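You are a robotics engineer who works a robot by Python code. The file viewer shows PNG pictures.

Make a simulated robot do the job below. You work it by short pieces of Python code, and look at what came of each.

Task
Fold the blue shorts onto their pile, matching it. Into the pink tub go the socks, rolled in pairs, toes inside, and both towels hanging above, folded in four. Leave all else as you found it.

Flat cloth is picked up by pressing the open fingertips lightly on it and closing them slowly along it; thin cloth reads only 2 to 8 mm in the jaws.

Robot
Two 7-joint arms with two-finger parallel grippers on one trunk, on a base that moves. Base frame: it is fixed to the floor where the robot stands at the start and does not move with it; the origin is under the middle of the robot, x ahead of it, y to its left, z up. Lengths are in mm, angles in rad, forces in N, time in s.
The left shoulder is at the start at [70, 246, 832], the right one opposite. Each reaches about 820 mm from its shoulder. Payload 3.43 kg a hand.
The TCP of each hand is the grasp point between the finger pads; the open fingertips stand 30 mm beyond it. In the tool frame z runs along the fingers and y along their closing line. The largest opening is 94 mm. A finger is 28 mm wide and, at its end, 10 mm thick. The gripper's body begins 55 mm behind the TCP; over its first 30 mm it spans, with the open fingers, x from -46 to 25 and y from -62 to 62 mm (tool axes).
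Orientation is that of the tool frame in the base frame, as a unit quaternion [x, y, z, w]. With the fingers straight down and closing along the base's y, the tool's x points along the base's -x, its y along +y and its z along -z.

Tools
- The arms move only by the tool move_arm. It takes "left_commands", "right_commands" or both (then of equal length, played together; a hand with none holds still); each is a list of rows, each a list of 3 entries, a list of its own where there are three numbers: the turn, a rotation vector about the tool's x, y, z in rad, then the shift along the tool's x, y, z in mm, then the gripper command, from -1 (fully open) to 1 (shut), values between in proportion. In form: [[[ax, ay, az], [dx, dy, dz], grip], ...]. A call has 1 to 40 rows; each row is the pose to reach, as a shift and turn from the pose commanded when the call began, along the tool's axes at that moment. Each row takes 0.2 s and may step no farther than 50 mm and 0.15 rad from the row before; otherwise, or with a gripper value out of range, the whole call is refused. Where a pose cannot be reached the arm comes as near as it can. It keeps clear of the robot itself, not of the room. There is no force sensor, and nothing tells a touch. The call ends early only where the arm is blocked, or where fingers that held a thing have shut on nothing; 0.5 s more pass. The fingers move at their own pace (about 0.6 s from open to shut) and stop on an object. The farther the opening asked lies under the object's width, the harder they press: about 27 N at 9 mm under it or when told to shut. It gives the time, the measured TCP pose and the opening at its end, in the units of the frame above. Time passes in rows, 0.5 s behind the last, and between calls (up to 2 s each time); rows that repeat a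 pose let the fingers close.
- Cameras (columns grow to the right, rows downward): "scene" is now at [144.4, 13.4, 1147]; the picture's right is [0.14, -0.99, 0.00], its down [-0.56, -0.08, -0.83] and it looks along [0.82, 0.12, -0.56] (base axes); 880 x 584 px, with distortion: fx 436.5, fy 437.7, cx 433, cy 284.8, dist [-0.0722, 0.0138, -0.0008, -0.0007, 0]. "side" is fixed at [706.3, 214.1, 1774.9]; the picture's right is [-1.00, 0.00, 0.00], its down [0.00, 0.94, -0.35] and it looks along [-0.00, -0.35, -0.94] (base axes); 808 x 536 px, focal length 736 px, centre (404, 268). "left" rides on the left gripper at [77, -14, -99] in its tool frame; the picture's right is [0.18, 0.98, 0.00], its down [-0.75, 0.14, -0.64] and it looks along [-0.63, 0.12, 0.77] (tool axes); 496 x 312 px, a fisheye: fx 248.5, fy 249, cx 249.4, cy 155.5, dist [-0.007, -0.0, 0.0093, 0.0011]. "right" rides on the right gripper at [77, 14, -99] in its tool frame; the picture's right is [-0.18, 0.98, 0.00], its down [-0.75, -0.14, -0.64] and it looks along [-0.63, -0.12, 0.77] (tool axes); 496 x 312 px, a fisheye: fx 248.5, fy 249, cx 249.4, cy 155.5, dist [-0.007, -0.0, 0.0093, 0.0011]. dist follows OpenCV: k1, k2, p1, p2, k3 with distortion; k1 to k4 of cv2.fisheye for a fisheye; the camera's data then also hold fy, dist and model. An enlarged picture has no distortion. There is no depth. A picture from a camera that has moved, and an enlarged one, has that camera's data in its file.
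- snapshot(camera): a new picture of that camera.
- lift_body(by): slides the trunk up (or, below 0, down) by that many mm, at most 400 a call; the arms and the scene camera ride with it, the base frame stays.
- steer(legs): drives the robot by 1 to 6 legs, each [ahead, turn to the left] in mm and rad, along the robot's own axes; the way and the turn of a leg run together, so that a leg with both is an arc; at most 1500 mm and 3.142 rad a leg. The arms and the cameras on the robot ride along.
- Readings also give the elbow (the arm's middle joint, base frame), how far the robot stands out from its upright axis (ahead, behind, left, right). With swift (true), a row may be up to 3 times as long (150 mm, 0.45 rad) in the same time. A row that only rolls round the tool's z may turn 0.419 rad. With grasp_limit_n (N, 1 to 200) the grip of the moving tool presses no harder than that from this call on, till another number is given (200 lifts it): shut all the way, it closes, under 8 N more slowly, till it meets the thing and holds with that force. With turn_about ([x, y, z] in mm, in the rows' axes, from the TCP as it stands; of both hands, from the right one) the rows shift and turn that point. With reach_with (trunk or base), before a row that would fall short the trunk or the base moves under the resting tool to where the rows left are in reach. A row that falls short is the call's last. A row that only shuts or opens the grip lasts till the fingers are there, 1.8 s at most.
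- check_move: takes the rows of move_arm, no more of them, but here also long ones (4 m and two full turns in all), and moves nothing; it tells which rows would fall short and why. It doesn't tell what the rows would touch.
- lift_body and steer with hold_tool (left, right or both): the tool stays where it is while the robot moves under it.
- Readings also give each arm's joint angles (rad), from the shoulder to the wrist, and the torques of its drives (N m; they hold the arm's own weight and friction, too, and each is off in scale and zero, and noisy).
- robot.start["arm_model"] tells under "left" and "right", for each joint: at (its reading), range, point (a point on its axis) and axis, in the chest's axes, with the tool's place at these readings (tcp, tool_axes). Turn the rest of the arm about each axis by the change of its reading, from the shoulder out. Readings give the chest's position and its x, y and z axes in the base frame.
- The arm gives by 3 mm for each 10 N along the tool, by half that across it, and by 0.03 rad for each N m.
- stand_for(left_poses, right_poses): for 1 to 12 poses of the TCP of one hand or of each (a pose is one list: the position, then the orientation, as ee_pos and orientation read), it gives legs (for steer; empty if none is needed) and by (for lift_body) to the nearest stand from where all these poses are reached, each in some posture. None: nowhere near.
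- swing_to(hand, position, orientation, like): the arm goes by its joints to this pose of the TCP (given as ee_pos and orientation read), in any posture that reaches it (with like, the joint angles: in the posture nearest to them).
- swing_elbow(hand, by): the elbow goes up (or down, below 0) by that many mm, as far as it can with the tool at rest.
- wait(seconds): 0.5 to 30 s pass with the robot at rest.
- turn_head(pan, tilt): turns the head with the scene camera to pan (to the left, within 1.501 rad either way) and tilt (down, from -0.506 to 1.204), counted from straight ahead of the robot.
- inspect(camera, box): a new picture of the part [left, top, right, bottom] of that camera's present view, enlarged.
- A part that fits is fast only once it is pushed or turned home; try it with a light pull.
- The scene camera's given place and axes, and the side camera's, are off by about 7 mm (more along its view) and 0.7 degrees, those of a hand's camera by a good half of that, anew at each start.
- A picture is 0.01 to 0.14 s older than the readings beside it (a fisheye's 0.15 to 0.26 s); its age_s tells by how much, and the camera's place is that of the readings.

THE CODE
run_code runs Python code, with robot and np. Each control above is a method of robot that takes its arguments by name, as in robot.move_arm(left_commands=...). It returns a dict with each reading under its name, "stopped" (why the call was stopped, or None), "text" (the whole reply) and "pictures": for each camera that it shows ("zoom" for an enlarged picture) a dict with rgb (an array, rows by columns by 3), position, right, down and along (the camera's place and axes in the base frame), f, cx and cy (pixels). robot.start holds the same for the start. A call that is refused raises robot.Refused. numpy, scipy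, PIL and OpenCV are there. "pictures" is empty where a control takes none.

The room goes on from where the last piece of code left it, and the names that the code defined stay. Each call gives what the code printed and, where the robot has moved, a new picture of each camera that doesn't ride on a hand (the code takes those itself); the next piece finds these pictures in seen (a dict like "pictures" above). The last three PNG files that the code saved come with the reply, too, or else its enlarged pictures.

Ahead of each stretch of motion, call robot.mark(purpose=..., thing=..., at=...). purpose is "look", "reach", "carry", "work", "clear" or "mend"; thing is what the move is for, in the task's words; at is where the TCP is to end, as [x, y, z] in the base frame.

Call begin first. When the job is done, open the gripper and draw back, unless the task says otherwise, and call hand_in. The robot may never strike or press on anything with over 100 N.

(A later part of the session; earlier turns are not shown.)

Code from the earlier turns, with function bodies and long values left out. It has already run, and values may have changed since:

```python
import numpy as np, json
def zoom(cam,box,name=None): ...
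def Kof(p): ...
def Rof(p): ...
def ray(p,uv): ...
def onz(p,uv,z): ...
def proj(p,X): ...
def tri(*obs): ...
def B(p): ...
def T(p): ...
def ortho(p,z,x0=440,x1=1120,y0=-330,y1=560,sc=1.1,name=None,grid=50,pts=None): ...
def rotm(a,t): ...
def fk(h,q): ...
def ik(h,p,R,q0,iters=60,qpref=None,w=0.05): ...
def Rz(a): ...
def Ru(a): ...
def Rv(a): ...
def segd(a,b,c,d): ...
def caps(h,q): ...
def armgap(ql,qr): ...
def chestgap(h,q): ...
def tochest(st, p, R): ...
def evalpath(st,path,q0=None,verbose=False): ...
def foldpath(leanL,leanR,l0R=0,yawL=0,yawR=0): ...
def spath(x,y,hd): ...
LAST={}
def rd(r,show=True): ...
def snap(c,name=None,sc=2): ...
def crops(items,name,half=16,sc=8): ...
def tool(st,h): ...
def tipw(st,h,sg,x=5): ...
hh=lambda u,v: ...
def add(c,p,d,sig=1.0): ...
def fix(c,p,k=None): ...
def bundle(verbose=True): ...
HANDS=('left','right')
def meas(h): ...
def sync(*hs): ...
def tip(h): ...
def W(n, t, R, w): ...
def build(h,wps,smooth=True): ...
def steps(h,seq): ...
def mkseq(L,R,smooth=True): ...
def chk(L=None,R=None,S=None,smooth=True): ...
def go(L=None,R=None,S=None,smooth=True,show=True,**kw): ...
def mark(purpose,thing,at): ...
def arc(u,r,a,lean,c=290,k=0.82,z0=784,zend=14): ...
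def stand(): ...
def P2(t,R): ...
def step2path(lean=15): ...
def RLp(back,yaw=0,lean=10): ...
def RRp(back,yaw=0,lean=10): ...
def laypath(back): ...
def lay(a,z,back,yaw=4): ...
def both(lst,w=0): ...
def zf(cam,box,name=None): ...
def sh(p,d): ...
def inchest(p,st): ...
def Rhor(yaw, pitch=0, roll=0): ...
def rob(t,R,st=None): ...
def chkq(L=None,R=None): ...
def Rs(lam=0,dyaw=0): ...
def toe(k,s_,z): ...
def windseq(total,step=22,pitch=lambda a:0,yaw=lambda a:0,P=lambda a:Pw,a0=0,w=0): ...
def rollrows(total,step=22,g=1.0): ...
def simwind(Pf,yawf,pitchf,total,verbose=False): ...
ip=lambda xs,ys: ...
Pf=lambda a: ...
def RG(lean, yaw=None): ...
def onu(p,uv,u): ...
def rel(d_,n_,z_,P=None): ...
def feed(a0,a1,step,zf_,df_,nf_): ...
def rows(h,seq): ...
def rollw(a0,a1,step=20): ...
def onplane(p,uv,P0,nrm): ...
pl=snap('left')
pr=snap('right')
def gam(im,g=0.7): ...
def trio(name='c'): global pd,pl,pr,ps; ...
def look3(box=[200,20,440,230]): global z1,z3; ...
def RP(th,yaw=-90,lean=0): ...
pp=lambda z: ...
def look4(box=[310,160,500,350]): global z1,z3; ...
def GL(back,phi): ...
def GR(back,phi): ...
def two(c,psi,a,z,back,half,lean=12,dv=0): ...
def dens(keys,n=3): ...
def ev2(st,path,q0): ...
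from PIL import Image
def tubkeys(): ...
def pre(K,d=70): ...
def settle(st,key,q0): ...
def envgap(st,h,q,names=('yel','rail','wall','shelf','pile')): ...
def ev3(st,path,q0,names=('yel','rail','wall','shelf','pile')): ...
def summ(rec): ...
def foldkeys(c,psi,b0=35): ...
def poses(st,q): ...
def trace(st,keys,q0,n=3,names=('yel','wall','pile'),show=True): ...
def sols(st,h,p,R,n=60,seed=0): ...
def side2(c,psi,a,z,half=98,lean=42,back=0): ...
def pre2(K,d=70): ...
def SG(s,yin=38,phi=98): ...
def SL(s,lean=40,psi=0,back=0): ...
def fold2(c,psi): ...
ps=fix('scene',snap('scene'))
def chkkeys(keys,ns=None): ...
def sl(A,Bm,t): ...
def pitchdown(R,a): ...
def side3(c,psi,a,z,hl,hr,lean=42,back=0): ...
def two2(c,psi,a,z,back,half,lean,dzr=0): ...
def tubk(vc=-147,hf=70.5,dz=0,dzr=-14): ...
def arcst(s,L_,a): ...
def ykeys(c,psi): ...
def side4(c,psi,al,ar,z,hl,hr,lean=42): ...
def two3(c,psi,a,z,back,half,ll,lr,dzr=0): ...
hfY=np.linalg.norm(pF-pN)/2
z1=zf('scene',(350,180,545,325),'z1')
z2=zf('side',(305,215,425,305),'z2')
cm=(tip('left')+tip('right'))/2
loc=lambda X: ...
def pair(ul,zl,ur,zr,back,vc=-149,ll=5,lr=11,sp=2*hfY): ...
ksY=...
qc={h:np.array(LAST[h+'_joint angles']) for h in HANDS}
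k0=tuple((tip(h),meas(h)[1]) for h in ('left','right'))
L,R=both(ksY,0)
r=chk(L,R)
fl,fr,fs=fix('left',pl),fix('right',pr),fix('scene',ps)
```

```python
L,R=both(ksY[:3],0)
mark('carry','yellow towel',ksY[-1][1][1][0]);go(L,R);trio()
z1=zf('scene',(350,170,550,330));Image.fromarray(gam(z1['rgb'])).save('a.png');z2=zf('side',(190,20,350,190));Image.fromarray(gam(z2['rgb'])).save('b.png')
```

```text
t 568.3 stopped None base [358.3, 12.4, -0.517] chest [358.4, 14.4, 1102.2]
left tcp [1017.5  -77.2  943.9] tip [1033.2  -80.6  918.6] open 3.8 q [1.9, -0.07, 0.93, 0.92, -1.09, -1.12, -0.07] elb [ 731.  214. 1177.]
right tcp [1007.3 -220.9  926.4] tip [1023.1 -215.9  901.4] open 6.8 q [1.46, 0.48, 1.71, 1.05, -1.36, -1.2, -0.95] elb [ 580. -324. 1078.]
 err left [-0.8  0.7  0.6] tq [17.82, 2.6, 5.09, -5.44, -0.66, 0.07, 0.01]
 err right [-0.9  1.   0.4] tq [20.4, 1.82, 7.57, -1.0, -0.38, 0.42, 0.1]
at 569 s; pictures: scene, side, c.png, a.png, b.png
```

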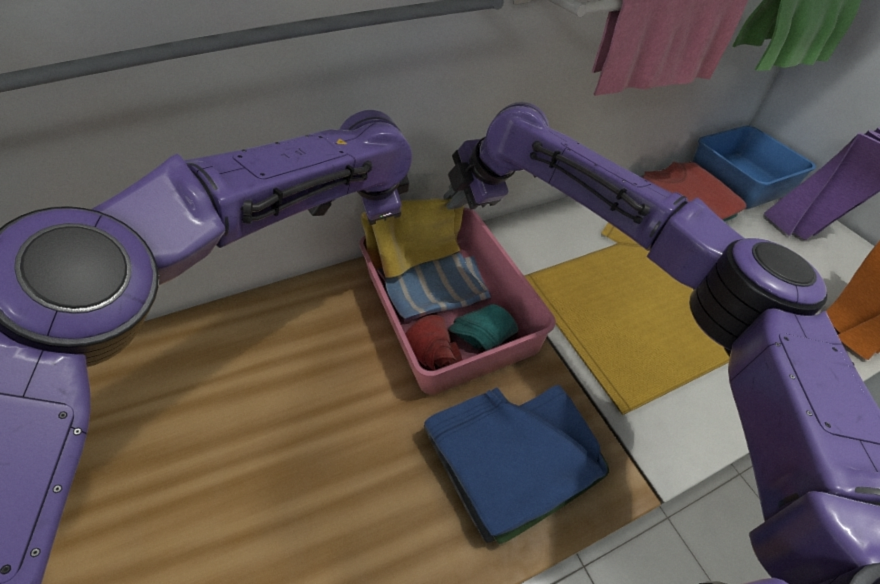

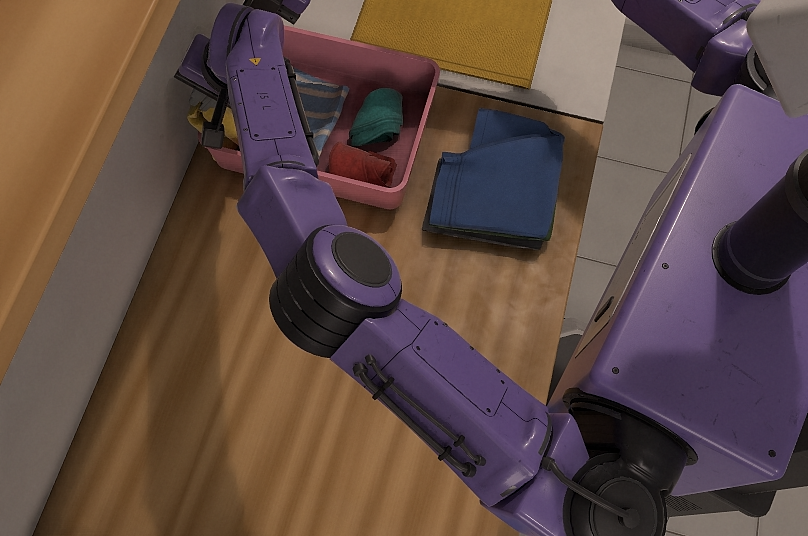

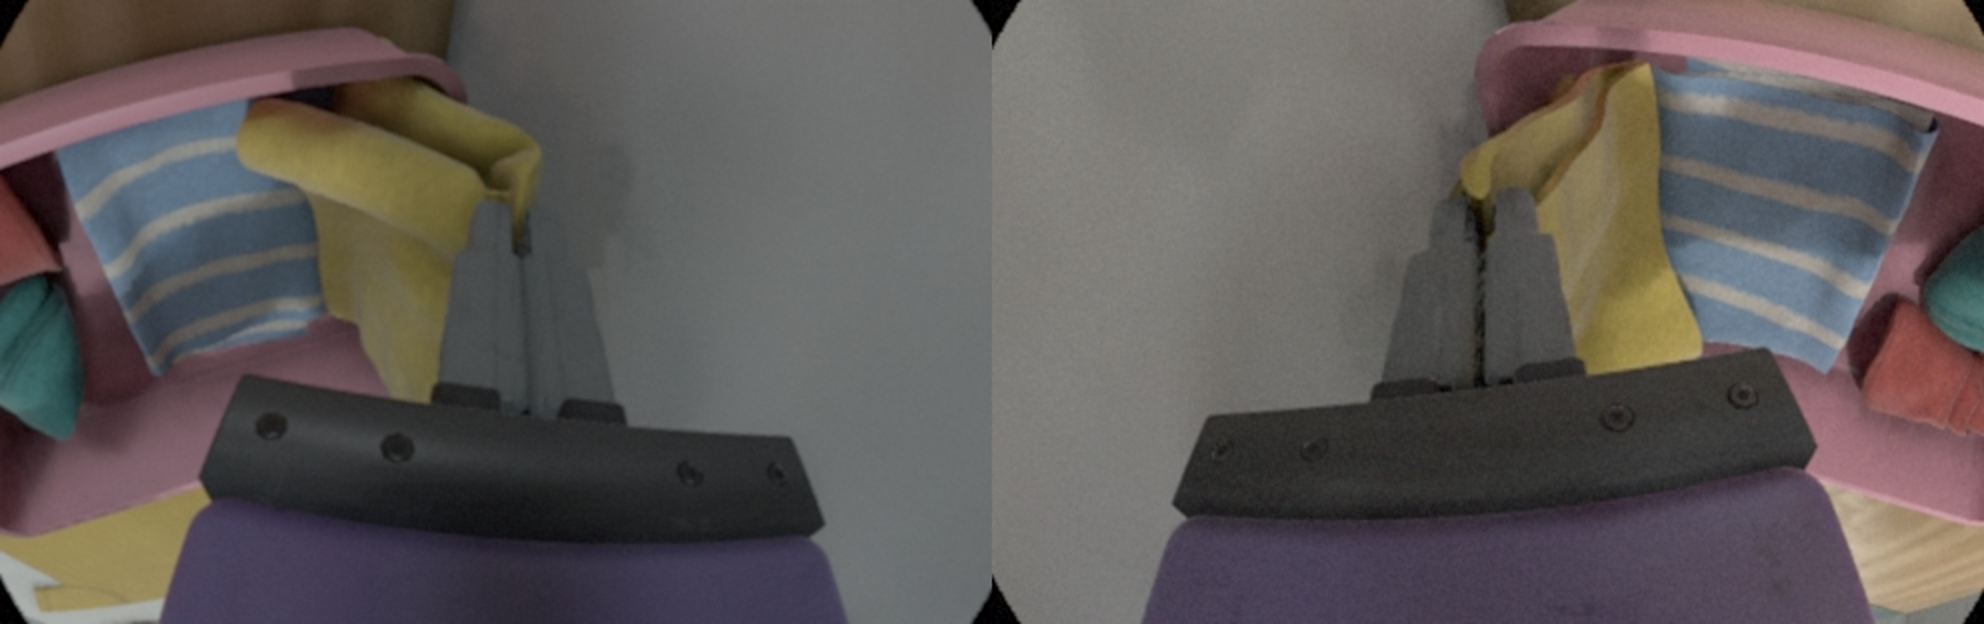

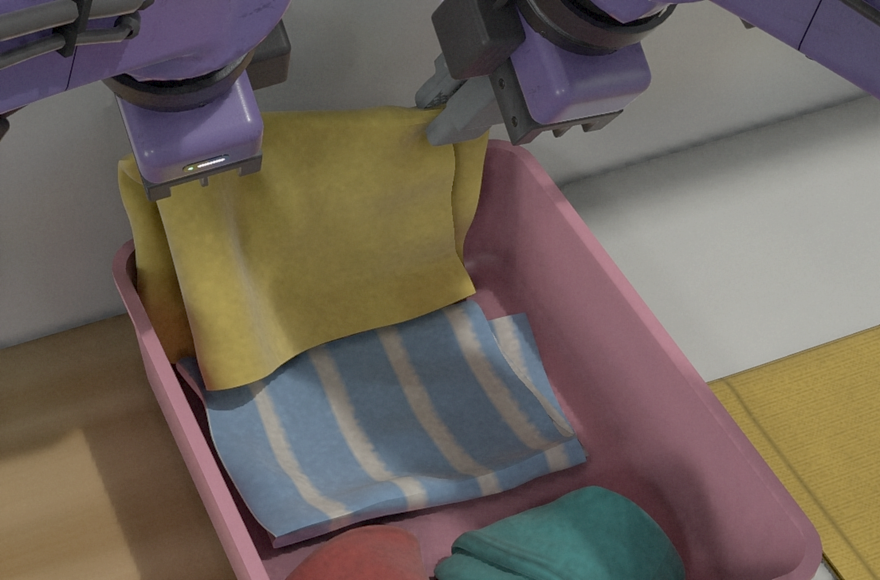

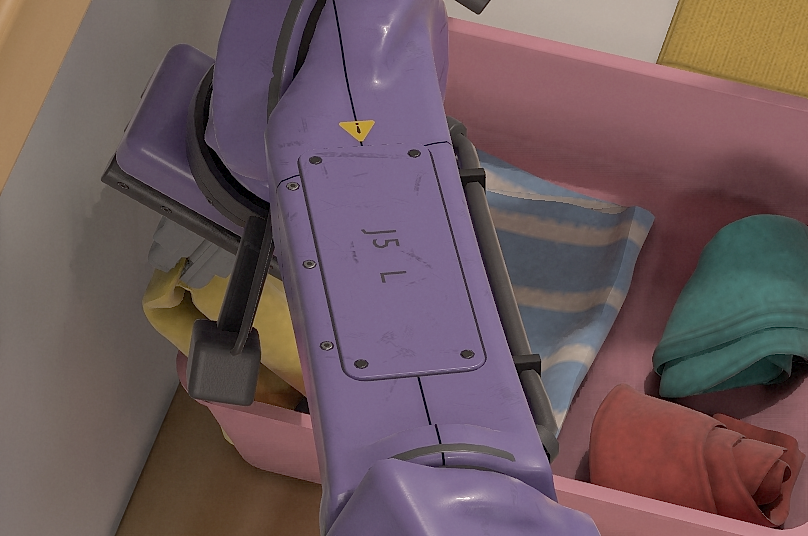

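```python
fl,fr=fix('left',pl),fix('right',pr)
for nm,obs in (('nearL',[(z1,(210,389)),(fl,hh(250,102))]),('nearL2',[(z1,(255,381)),(fr,hh(1701-992,345))]),('nearR',[(z1,(474,292)),(fr,hh(1650-992,63))]),('nearR',[(z1,(474,292)),(fl,hh(357,323))])):
    X,e=tri(*obs);print(nm,T(X),e)
print(T(onz(z1,np.array([[210,389],[255,381],[310,349],[400,320],[474,292.]]),797)).round())
```

```text
nearL [970.49 -65.56 820.9 ] [0.0, 0.0]
nearL2 [963.47 -85.85 826.2 ] [1.2, 1.2]
nearR [1004.35 -226.26  792.4 ] [0.0, 0.0]
nearR [1013.05 -232.53  794.  ] [8.7, 8.7]
[[ 991.  -71.  797.]
 [ 987.  -94.  797.]
 [ 997. -128.  797.]
 [ 997. -179.  797.]
 [1000. -224.  797.]]
at 569 s; pictures: none, as the robot has not moved
```

```python
ks=[(3,pair(995,915,992,899,29)),(4,pair(940,912,960,892,24)),(3,pair(892,893,928,872,17)),(3,pair(866,862,905,843,12)),(3,pair(879,832,903,822,10)),(4,pair(906,813,908,810,9))]
L,R=both(ks,0);r=chk(L,R)
if 'every row' in r['text']:
    go(L,R);trio()
    z1=zf('scene',(360,200,540,340));Image.fromarray(gam(z1['rgb'])).save('a.png');z2=zf('side',(200,30,370,190));Image.fromarray(gam(z2['rgb'])).save('b.png')
```

```text
{'left': (20, (np.float64(17.6), 0.047)), 'right': (20, (np.float64(12.9), 0.047))}
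every row is in reach
t 573.4 stopped None base [358.3, 12.4, -0.517] chest [358.0, 14.9, 1101.4]
left tcp [899.7 -77.5 844.3] tip [904.5 -80.1 814.8] open 3.8 q [1.81, -0.02, 0.96, 1.14, -0.87, -1.2, 0.06] elb [ 741.  224. 1153.]
right tcp [ 902.6 -222.5  840.3] tip [ 907.2 -216.8  811.2] open 6.6 q [1.41, 0.61, 1.6, 1.24, -1.11, -1.49, -0.82] elb [ 553. -352. 1062.]
 err left [-1.6  0.4  1.8] tq [14.92, 1.78, 5.47, -3.35, -0.29, -0.04, -0.09]
 err right [-0.9  0.8  1.2] tq [17.96, 2.23, 8.01, -1.64, -0.26, 0.09, 0.16]
at 574 s; pictures: scene, side, c.png, a.png, b.png
```

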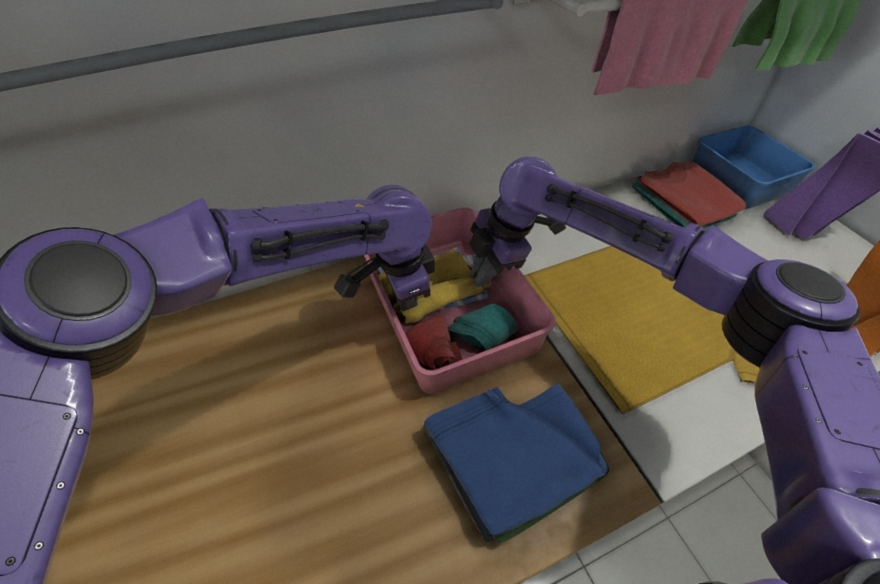

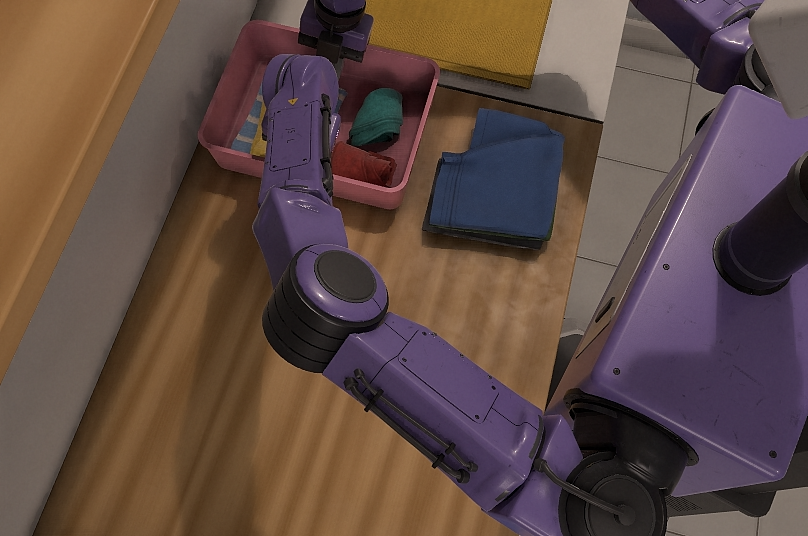

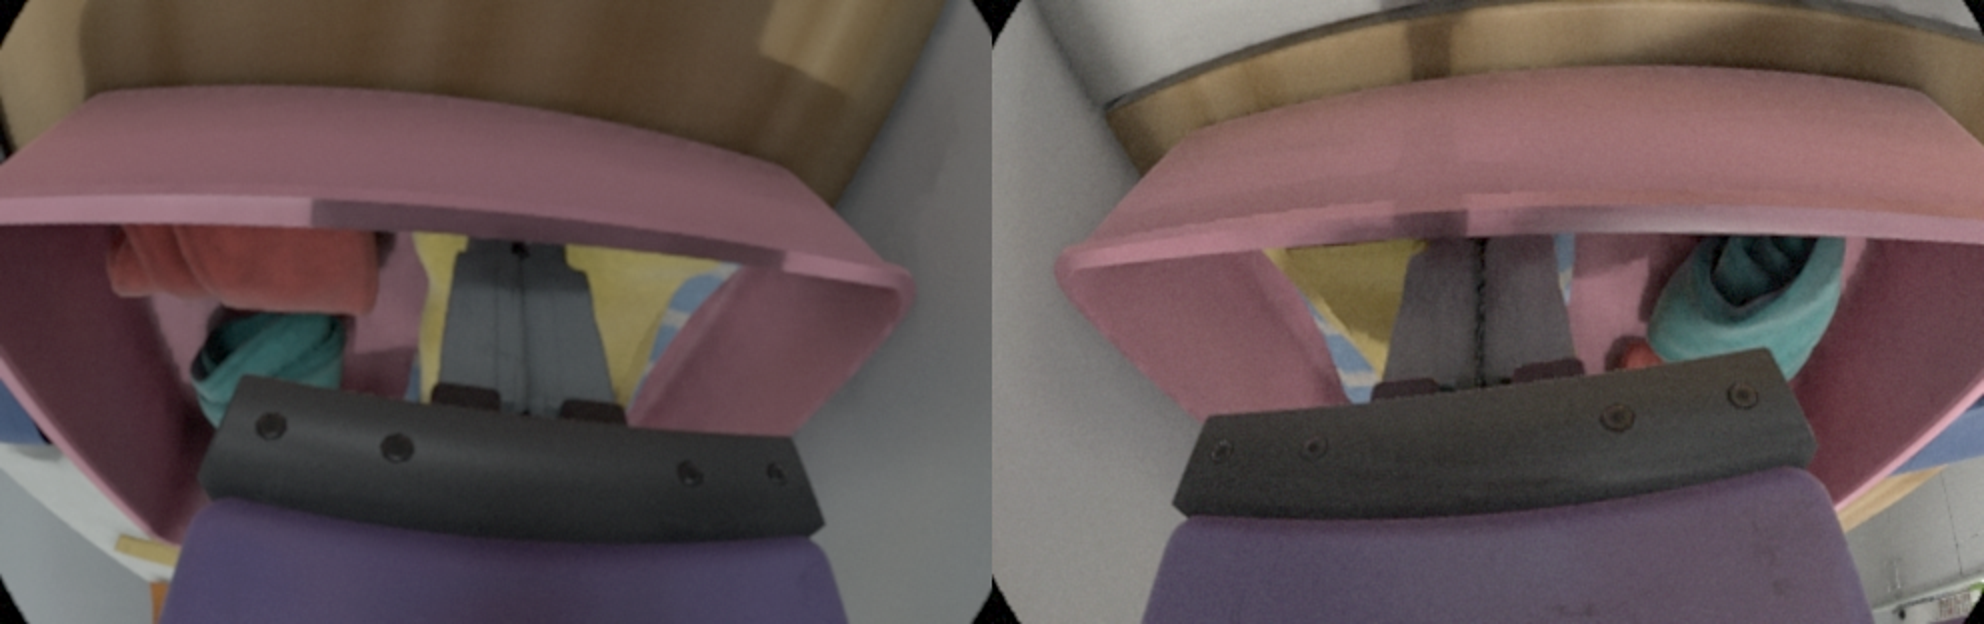

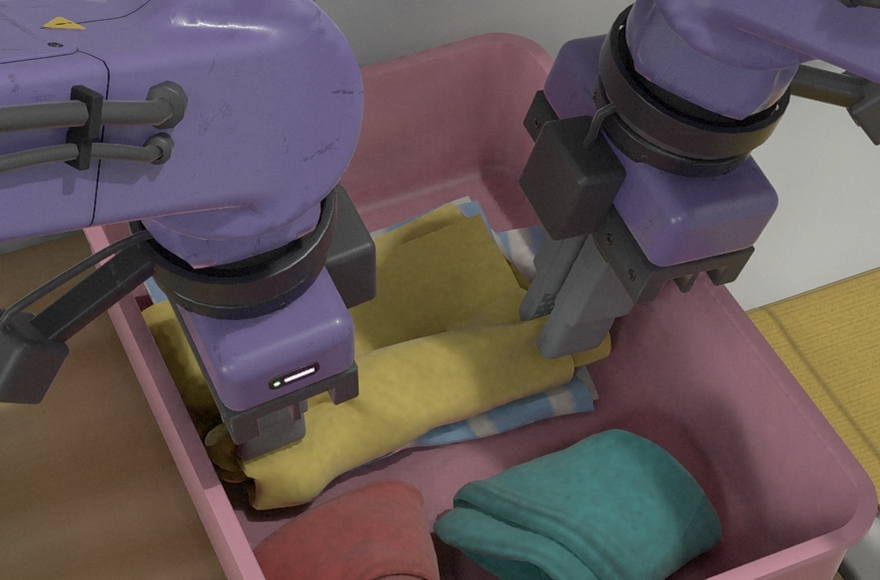

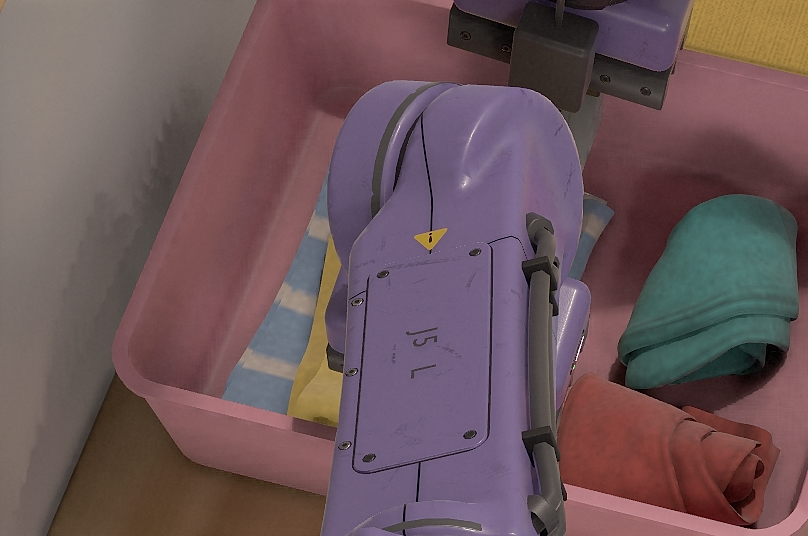

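```python
ksF=[(4,pair(884,868,892,860,12)),(4,pair(840,912,854,895,12)),(3,pair(812,921,835,899,8,ll=6)),(5,pair(876,923,875,902,2,ll=7)),(4,pair(935,915,925,892,5,ll=9)),(4,pair(984,882,972,862,10,ll=11)),(3,pair(1007,843,998,833,13,ll=11)),(3,pair(1011,819,1005,814,13,ll=11))]
qc={h:np.array(LAST[h+'_joint angles']) for h in HANDS};k0=tuple((tip(h),meas(h)[1]) for h in ('left','right'))
o=trace(stand(),[k0]+[k for n,k in ksF],qc,1,('wall','pile','rail'))
L,R=both(ksF,0);r=chk(L,R)
for b in (10,7,4):
    L2,R2=both(ksF[:5]+[(4,pair(984,882,972,862,min(b,8),ll=11)),(3,pair(1007,843,998,833,b,ll=11)),(3,pair(1011,819,1005,814,b,ll=11))],0);print(b,chkq(L2,R2)[:300])
```

```text
[0, 0, 66, 159, 1083, 123] [2.0, 0.0, 1.0, 1.3, -0.9, -1.2, 0.2] [1.5, 0.7, 1.6, 1.4, -1.1, -1.5, -0.8]
[0, 0, 66, 146, 1100, 125] [2.1, 0.0, 1.0, 1.5, -0.8, -1.3, 0.3] [1.6, 0.8, 1.6, 1.6, -1.0, -1.6, -0.7]
[0, 0, 68, 146, 1106, 116] [2.1, 0.1, 1.1, 1.5, -0.7, -1.3, 0.4] [1.6, 0.8, 1.6, 1.6, -0.9, -1.7, -0.7]
[0, 0, 71, 163, 1115, 59] [2.0, 0.1, 1.1, 1.2, -0.6, -1.5, 0.1] [1.6, 0.7, 1.5, 1.3, -0.8, -1.8, -0.6]
[0, 0, 74, 167, 1108, 46] [1.9, 0.0, 1.1, 1.0, -0.7, -1.5, -0.1] [1.6, 0.5, 1.5, 1.1, -0.9, -1.7, -0.7]
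[0, 0, 79, 170, 1090, 39] [1.7, -0.0, 1.1, 0.8, -0.8, -1.3, -0.3] [1.5, 0.4, 1.6, 0.8, -1.0, -1.6, -0.9]
[0, 0, 79, 167, 1074, 22] [1.7, -0.1, 1.1, 0.7, -0.8, -1.3, -0.3] [1.5, 0.2, 1.6, 0.6, -1.0, -1.5, -1.1]
[0, 0, 79, 165, 1065, 18] [1.6, -0.1, 1.1, 0.6, -0.9, -1.2, -0.4] [1.4, 0.1, 1.6, 0.4, -1.0, -1.4, -1.2]
{'left': (30, (np.float64(17.7), 0.03)), 'right': (30, (np.float64(14.9), 0.03))}
every row is in reach
10 right hand would fall short: row 29, 30 (row 29: the arm is stretched; short by 3.0 mm and 0.0 rad; the last pose is in reach with the trunk moved by -50.0 mm; with reach_with the robot looks for a place from which the rows are in reach)
7 left hand would fall short: row 29, 30 (row 29: the arm is stretched; short by 8.0 mm and 0.0 rad; the last pose is in reach with the trunk moved by -50.0 mm; with reach_with the robot looks for a place from which the rows are in reach)
right hand would fall short: row 27, 28, 29, 30 (row 27: the ar
4 left hand would fall short: row 26, 27, 28, 29, 30 (row 26: the arm is stretched; short by 3.0 mm and 0.0 rad; no clear posture reaches the last pose from here; it does with the base 100.0 mm ahead and 0.0 to the left; it does with the tool turned by [-0.157, -0.489, 0.105] rad about the base axes;
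at 574 s; pictures: scene, side
```

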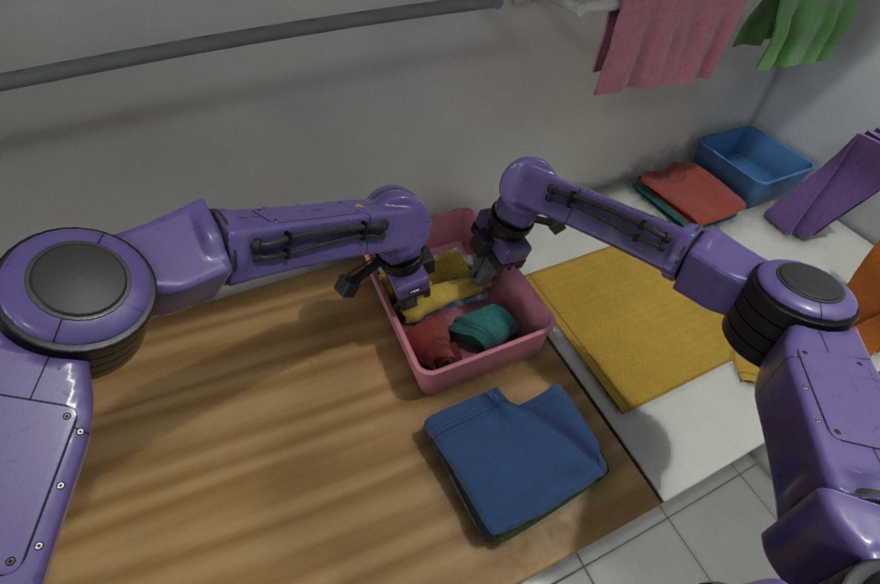

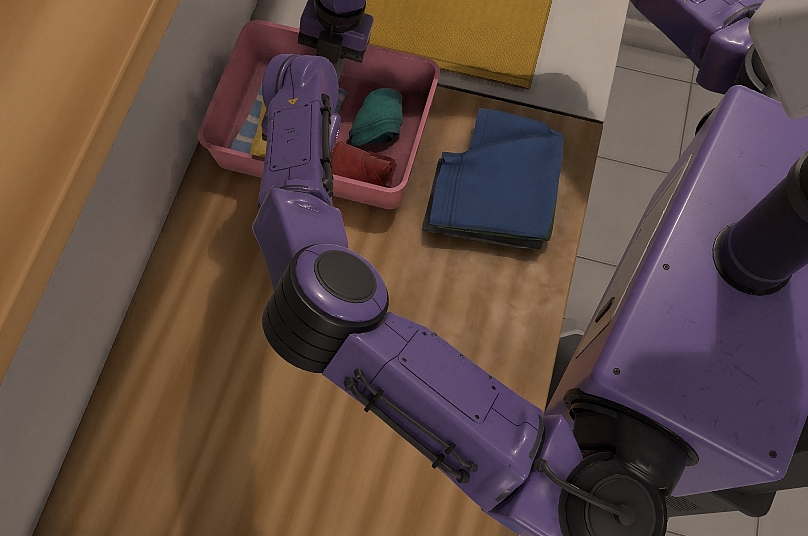

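```python
L,R=both(ksF[:3],0)
mark('mend','yellow towel',ksF[-1][1][1][0]);go(L,R);trio()
z1=zf('scene',(350,200,560,370));Image.fromarray(gam(z1['rgb'])).save('a.png');z2=zf('side',(220,30,420,200));Image.fromarray(gam(z2['rgb'])).save('b.png')
```

```text
t 576.5 stopped None base [358.3, 12.4, -0.517] chest [358.7, 14.3, 1101.8]
left tcp [807.3 -79.2 951. ] tip [811.8 -81.8 921.4] open 3.8 q [2.14, 0.04, 1.05, 1.51, -0.72, -1.29, 0.39] elb [ 715.  249. 1245.]
right tcp [ 831.5 -221.6  928.8] tip [ 835.1 -215.6  899.6] open 6.6 q [1.57, 0.85, 1.6, 1.62, -0.94, -1.68, -0.68] elb [ 503. -396. 1103.]
 err left [-0.2  0.4  0.5] tq [13.41, 3.72, 7.29, -4.86, 0.02, 0.06, 0.05]
 err right [0.  0.2 0.6] tq [16.95, 0.75, 8.63, -1.78, 0.01, 0.0, 0.08]
at 577 s; pictures: scene, side, c.png, a.png, b.png
```

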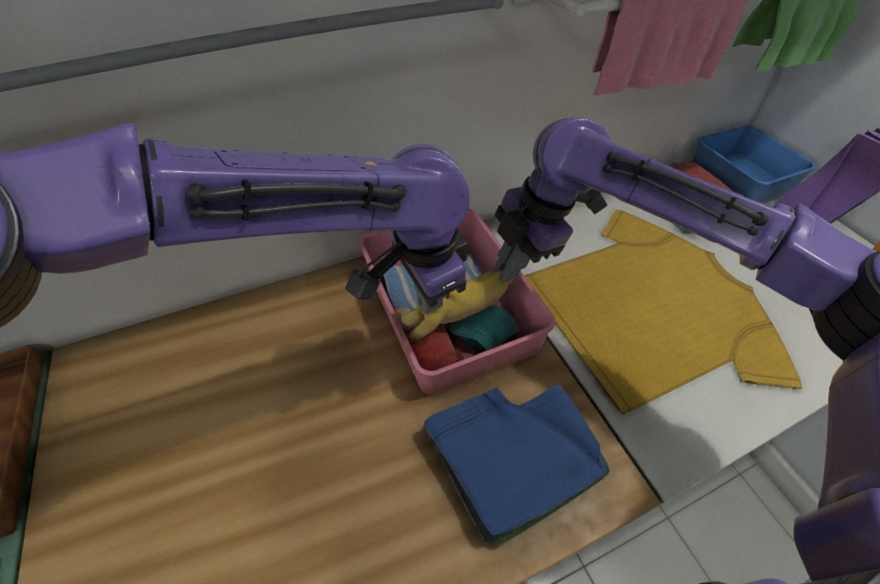

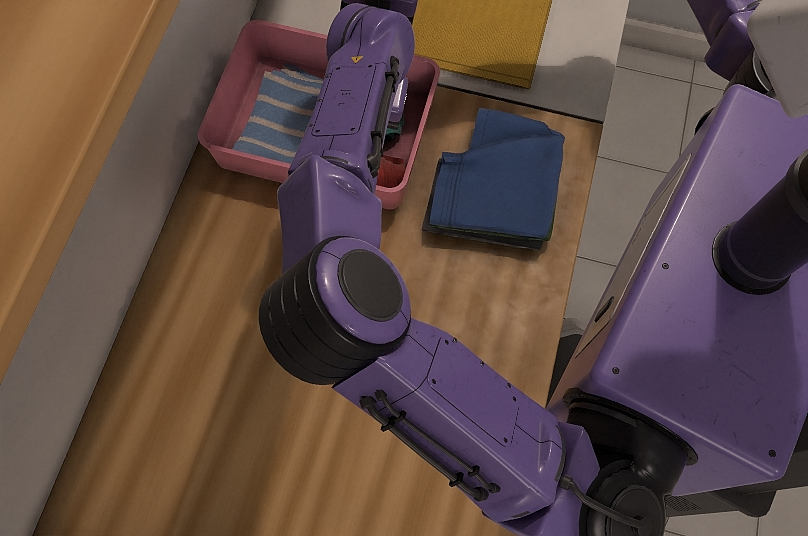

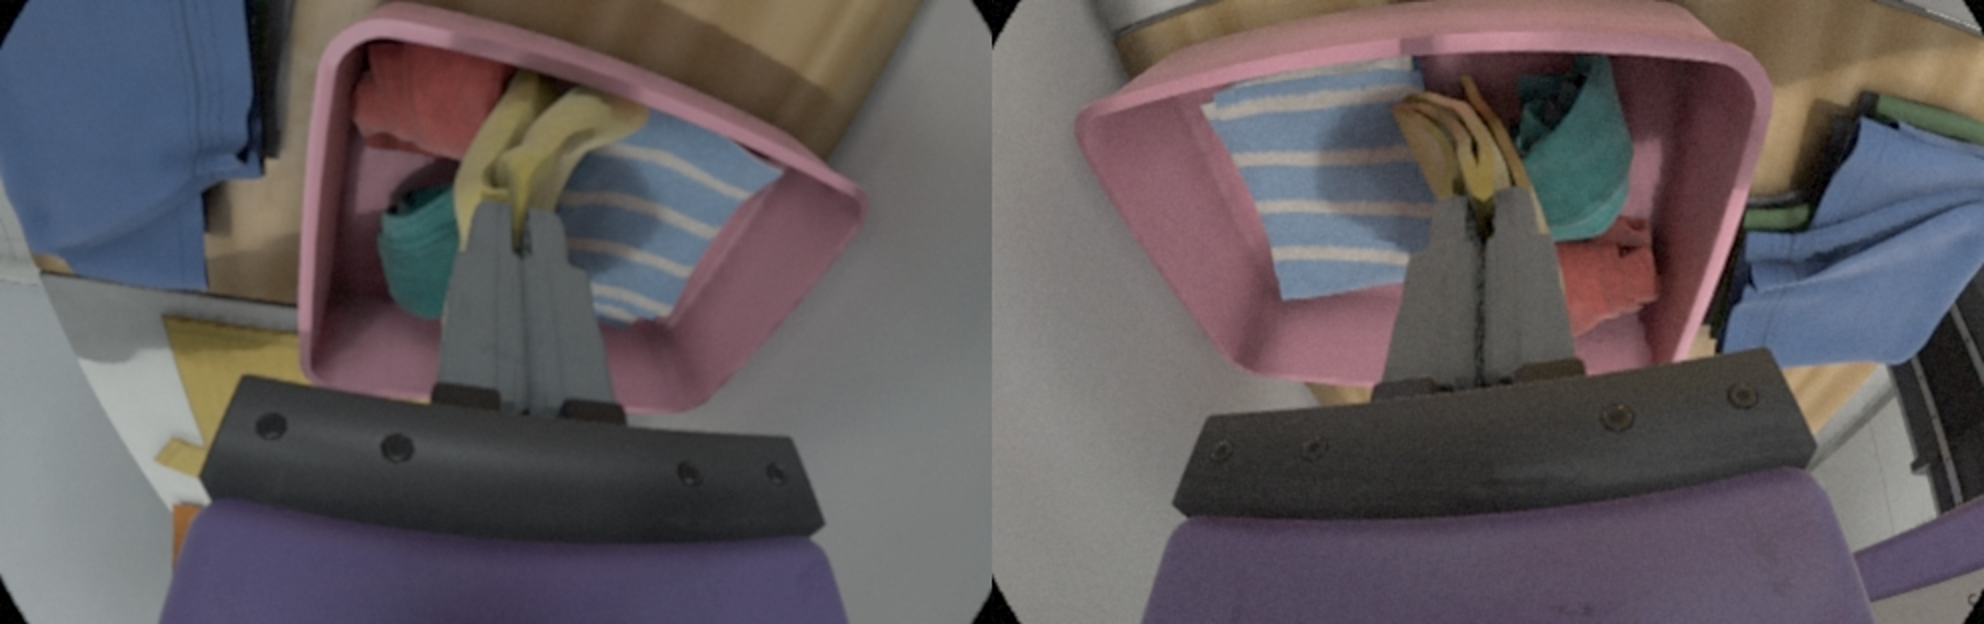

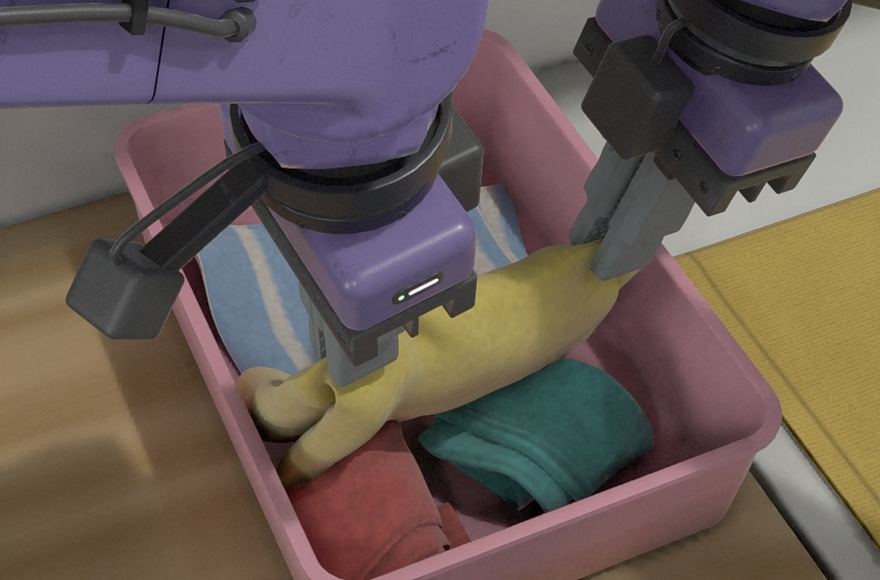

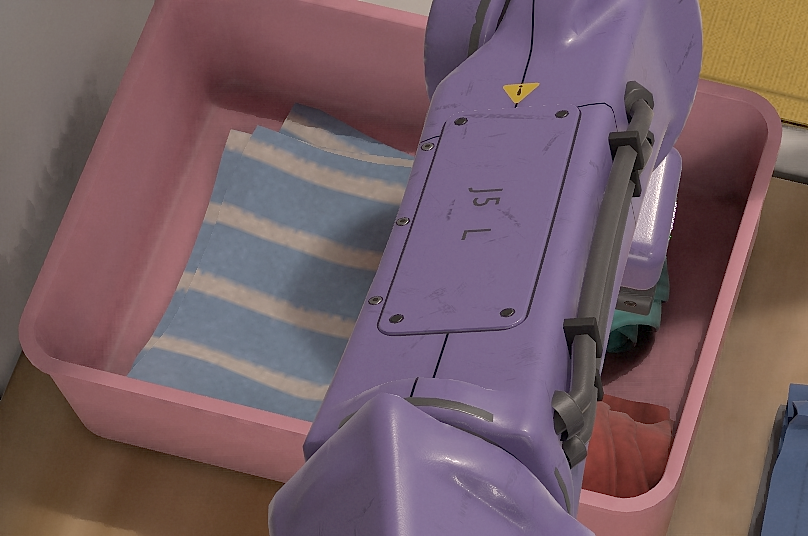

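```python
fl,fr=fix('left',pl),fix('right',pr)
X,e=tri((z1,(245,372)),(fl,hh(646,108)));print(T(X),e)
print(T(onz(fr,np.array([hh(1397-992,108),hh(1418-992,93),hh(1466-992,77)]),797)).round())
print(T(onz(fl,np.array([hh(648,112),hh(600,150)]),800)).round())
a=zoom('left',(210,15,340,125));Image.fromarray(gam(a['rgb'])).resize((900,900),Image.BICUBIC).save('a.png')
```

```text
[881.16 -54.56 839.9 ] [0.3, 0.3]
[[ 894. -206.  797.]
 [ 882. -213.  797.]
 [ 858. -220.  797.]]
[[906. -68. 800.]
 [888. -99. 800.]]
at 577 s; pictures: a.png
```

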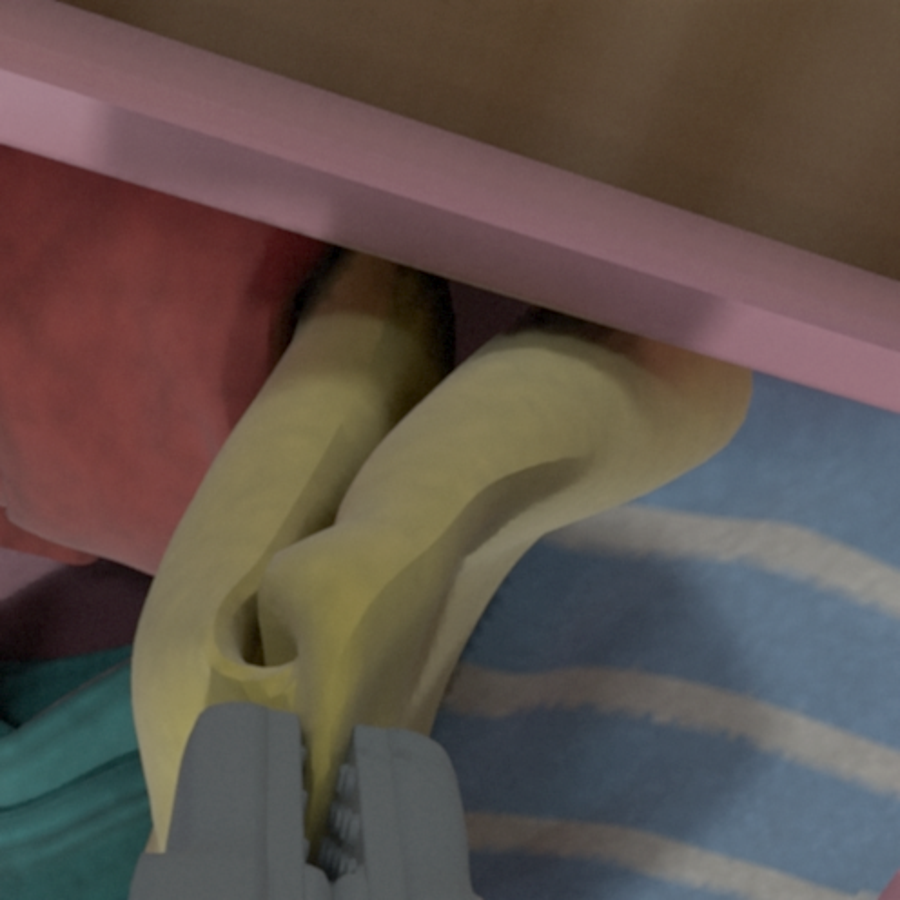

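```python
v_=-152
ksU=[(4,pair(790,978,802,965,8,v_,6)),(3,pair(745,1014,747,1010,8,v_,6)),(4,pair(682,1012,682,1010,8,v_,6)),(3,pair(690,981,690,977,5,v_,6)),(3,pair(740,962,740,956,2,v_,6)),(3,pair(800,941,800,933,0,v_,6)),(3,pair(860,922,860,913,0,v_,7)),(3,pair(905,901,903,892,2,v_,8)),(3,pair(947,874,943,866,6,v_,9)),(3,pair(986,843,981,836,11,v_,11)),(4,pair(1010,819,1005,814,13.5,v_,11))]
qc={h:np.array(LAST[h+'_joint angles']) for h in HANDS};k0=tuple((tip(h),meas(h)[1]) for h in ('left','right'))
o=trace(stand(),[k0]+[k for n,k in ksU],qc,1,('wall','pile','rail'))
L,R=both(ksU,0);r=chk(L,R)
if 'every row' in r['text'] and min(a[0][5] for a in o)>10:
    mark('mend','yellow towel',ksU[-1][1][1][0]);go(L,R);trio()
    z1=zf('scene',(350,200,560,370));Image.fromarray(gam(z1['rgb'])).save('a.png');z2=zf('side',(220,30,420,200));Image.fromarray(gam(z2['rgb'])).save('b.png')
```

```text
[0, 0, 68, 137, 1131, 121] [2.2, 0.1, 1.1, 1.5, -0.6, -1.4, 0.4] [1.7, 0.9, 1.6, 1.7, -0.8, -1.8, -0.5]
[0, 0, 69, 114, 1147, 163] [2.3, 0.1, 1.2, 1.6, -0.5, -1.5, 0.4] [1.9, 1.1, 1.6, 1.9, -0.7, -1.9, -0.4]
[0, 0, 68, 82, 1139, 163] [2.4, 0.1, 1.3, 1.8, -0.5, -1.4, 0.6] [1.9, 1.3, 1.6, 2.2, -0.6, -1.9, -0.3]
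[0, 0, 69, 100, 1134, 130] [2.3, 0.1, 1.2, 1.8, -0.6, -1.4, 0.5] [1.9, 1.3, 1.5, 2.1, -0.7, -1.9, -0.3]
[0, 0, 69, 136, 1138, 112] [2.2, 0.1, 1.2, 1.6, -0.6, -1.4, 0.4] [1.8, 1.1, 1.5, 1.9, -0.7, -1.8, -0.4]
[0, 0, 69, 157, 1136, 102] [2.1, 0.1, 1.2, 1.4, -0.6, -1.4, 0.3] [1.7, 0.9, 1.5, 1.6, -0.7, -1.8, -0.5]
[0, 0, 71, 165, 1128, 65] [1.9, 0.1, 1.2, 1.2, -0.6, -1.5, 0.1] [1.7, 0.7, 1.5, 1.3, -0.7, -1.8, -0.6]
[0, 0, 73, 169, 1116, 64] [1.9, 0.0, 1.1, 1.1, -0.7, -1.5, -0.0] [1.6, 0.5, 1.5, 1.1, -0.8, -1.7, -0.7]
[0, 0, 76, 170, 1100, 69] [1.8, 0.0, 1.1, 0.9, -0.8, -1.4, -0.1] [1.6, 0.4, 1.5, 0.9, -0.9, -1.6, -0.9]
[0, 0, 79, 171, 1081, 39] [1.7, -0.0, 1.1, 0.8, -0.9, -1.3, -0.2] [1.5, 0.3, 1.5, 0.7, -1.0, -1.5, -1.0]
[0, 0, 79, 165, 1067, 20] [1.6, -0.1, 1.1, 0.6, -0.9, -1.2, -0.3] [1.5, 0.2, 1.5, 0.5, -1.0, -1.4, -1.2]
{'left': (36, (np.float64(21.9), 0.031)), 'right': (36, (np.float64(27.1), 0.029))}
every row is in reach
t 585.6 stopped None base [358.3, 12.4, -0.517] chest [358.6, 14.4, 1104.6]
left tcp [1002.5  -77.1  848.1] tip [1009.1  -83.   819.4] open 3.8 q [1.61, -0.11, 1.03, 0.6, -0.82, -1.2, -0.38] elb [ 735.  199. 1102.]
right tcp [ 997.5 -225.7  843.2] tip [1004.6 -220.1  814.6] open 6.4 q [1.43, 0.18, 1.63, 0.48, -1.06, -1.44, -1.16] elb [ 619. -245. 1065.]
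 err left [-0.7  0.5  0.5] tq [18.51, 0.21, 4.7, -4.06, -0.18, 0.26, -0.04]
 err right [-0.5  0.3  0.6] tq [21.21, 1.14, 4.17, -1.46, -0.13, 0.34, 0.07]
at 586 s; pictures: scene, side, c.png, a.png, b.png
```

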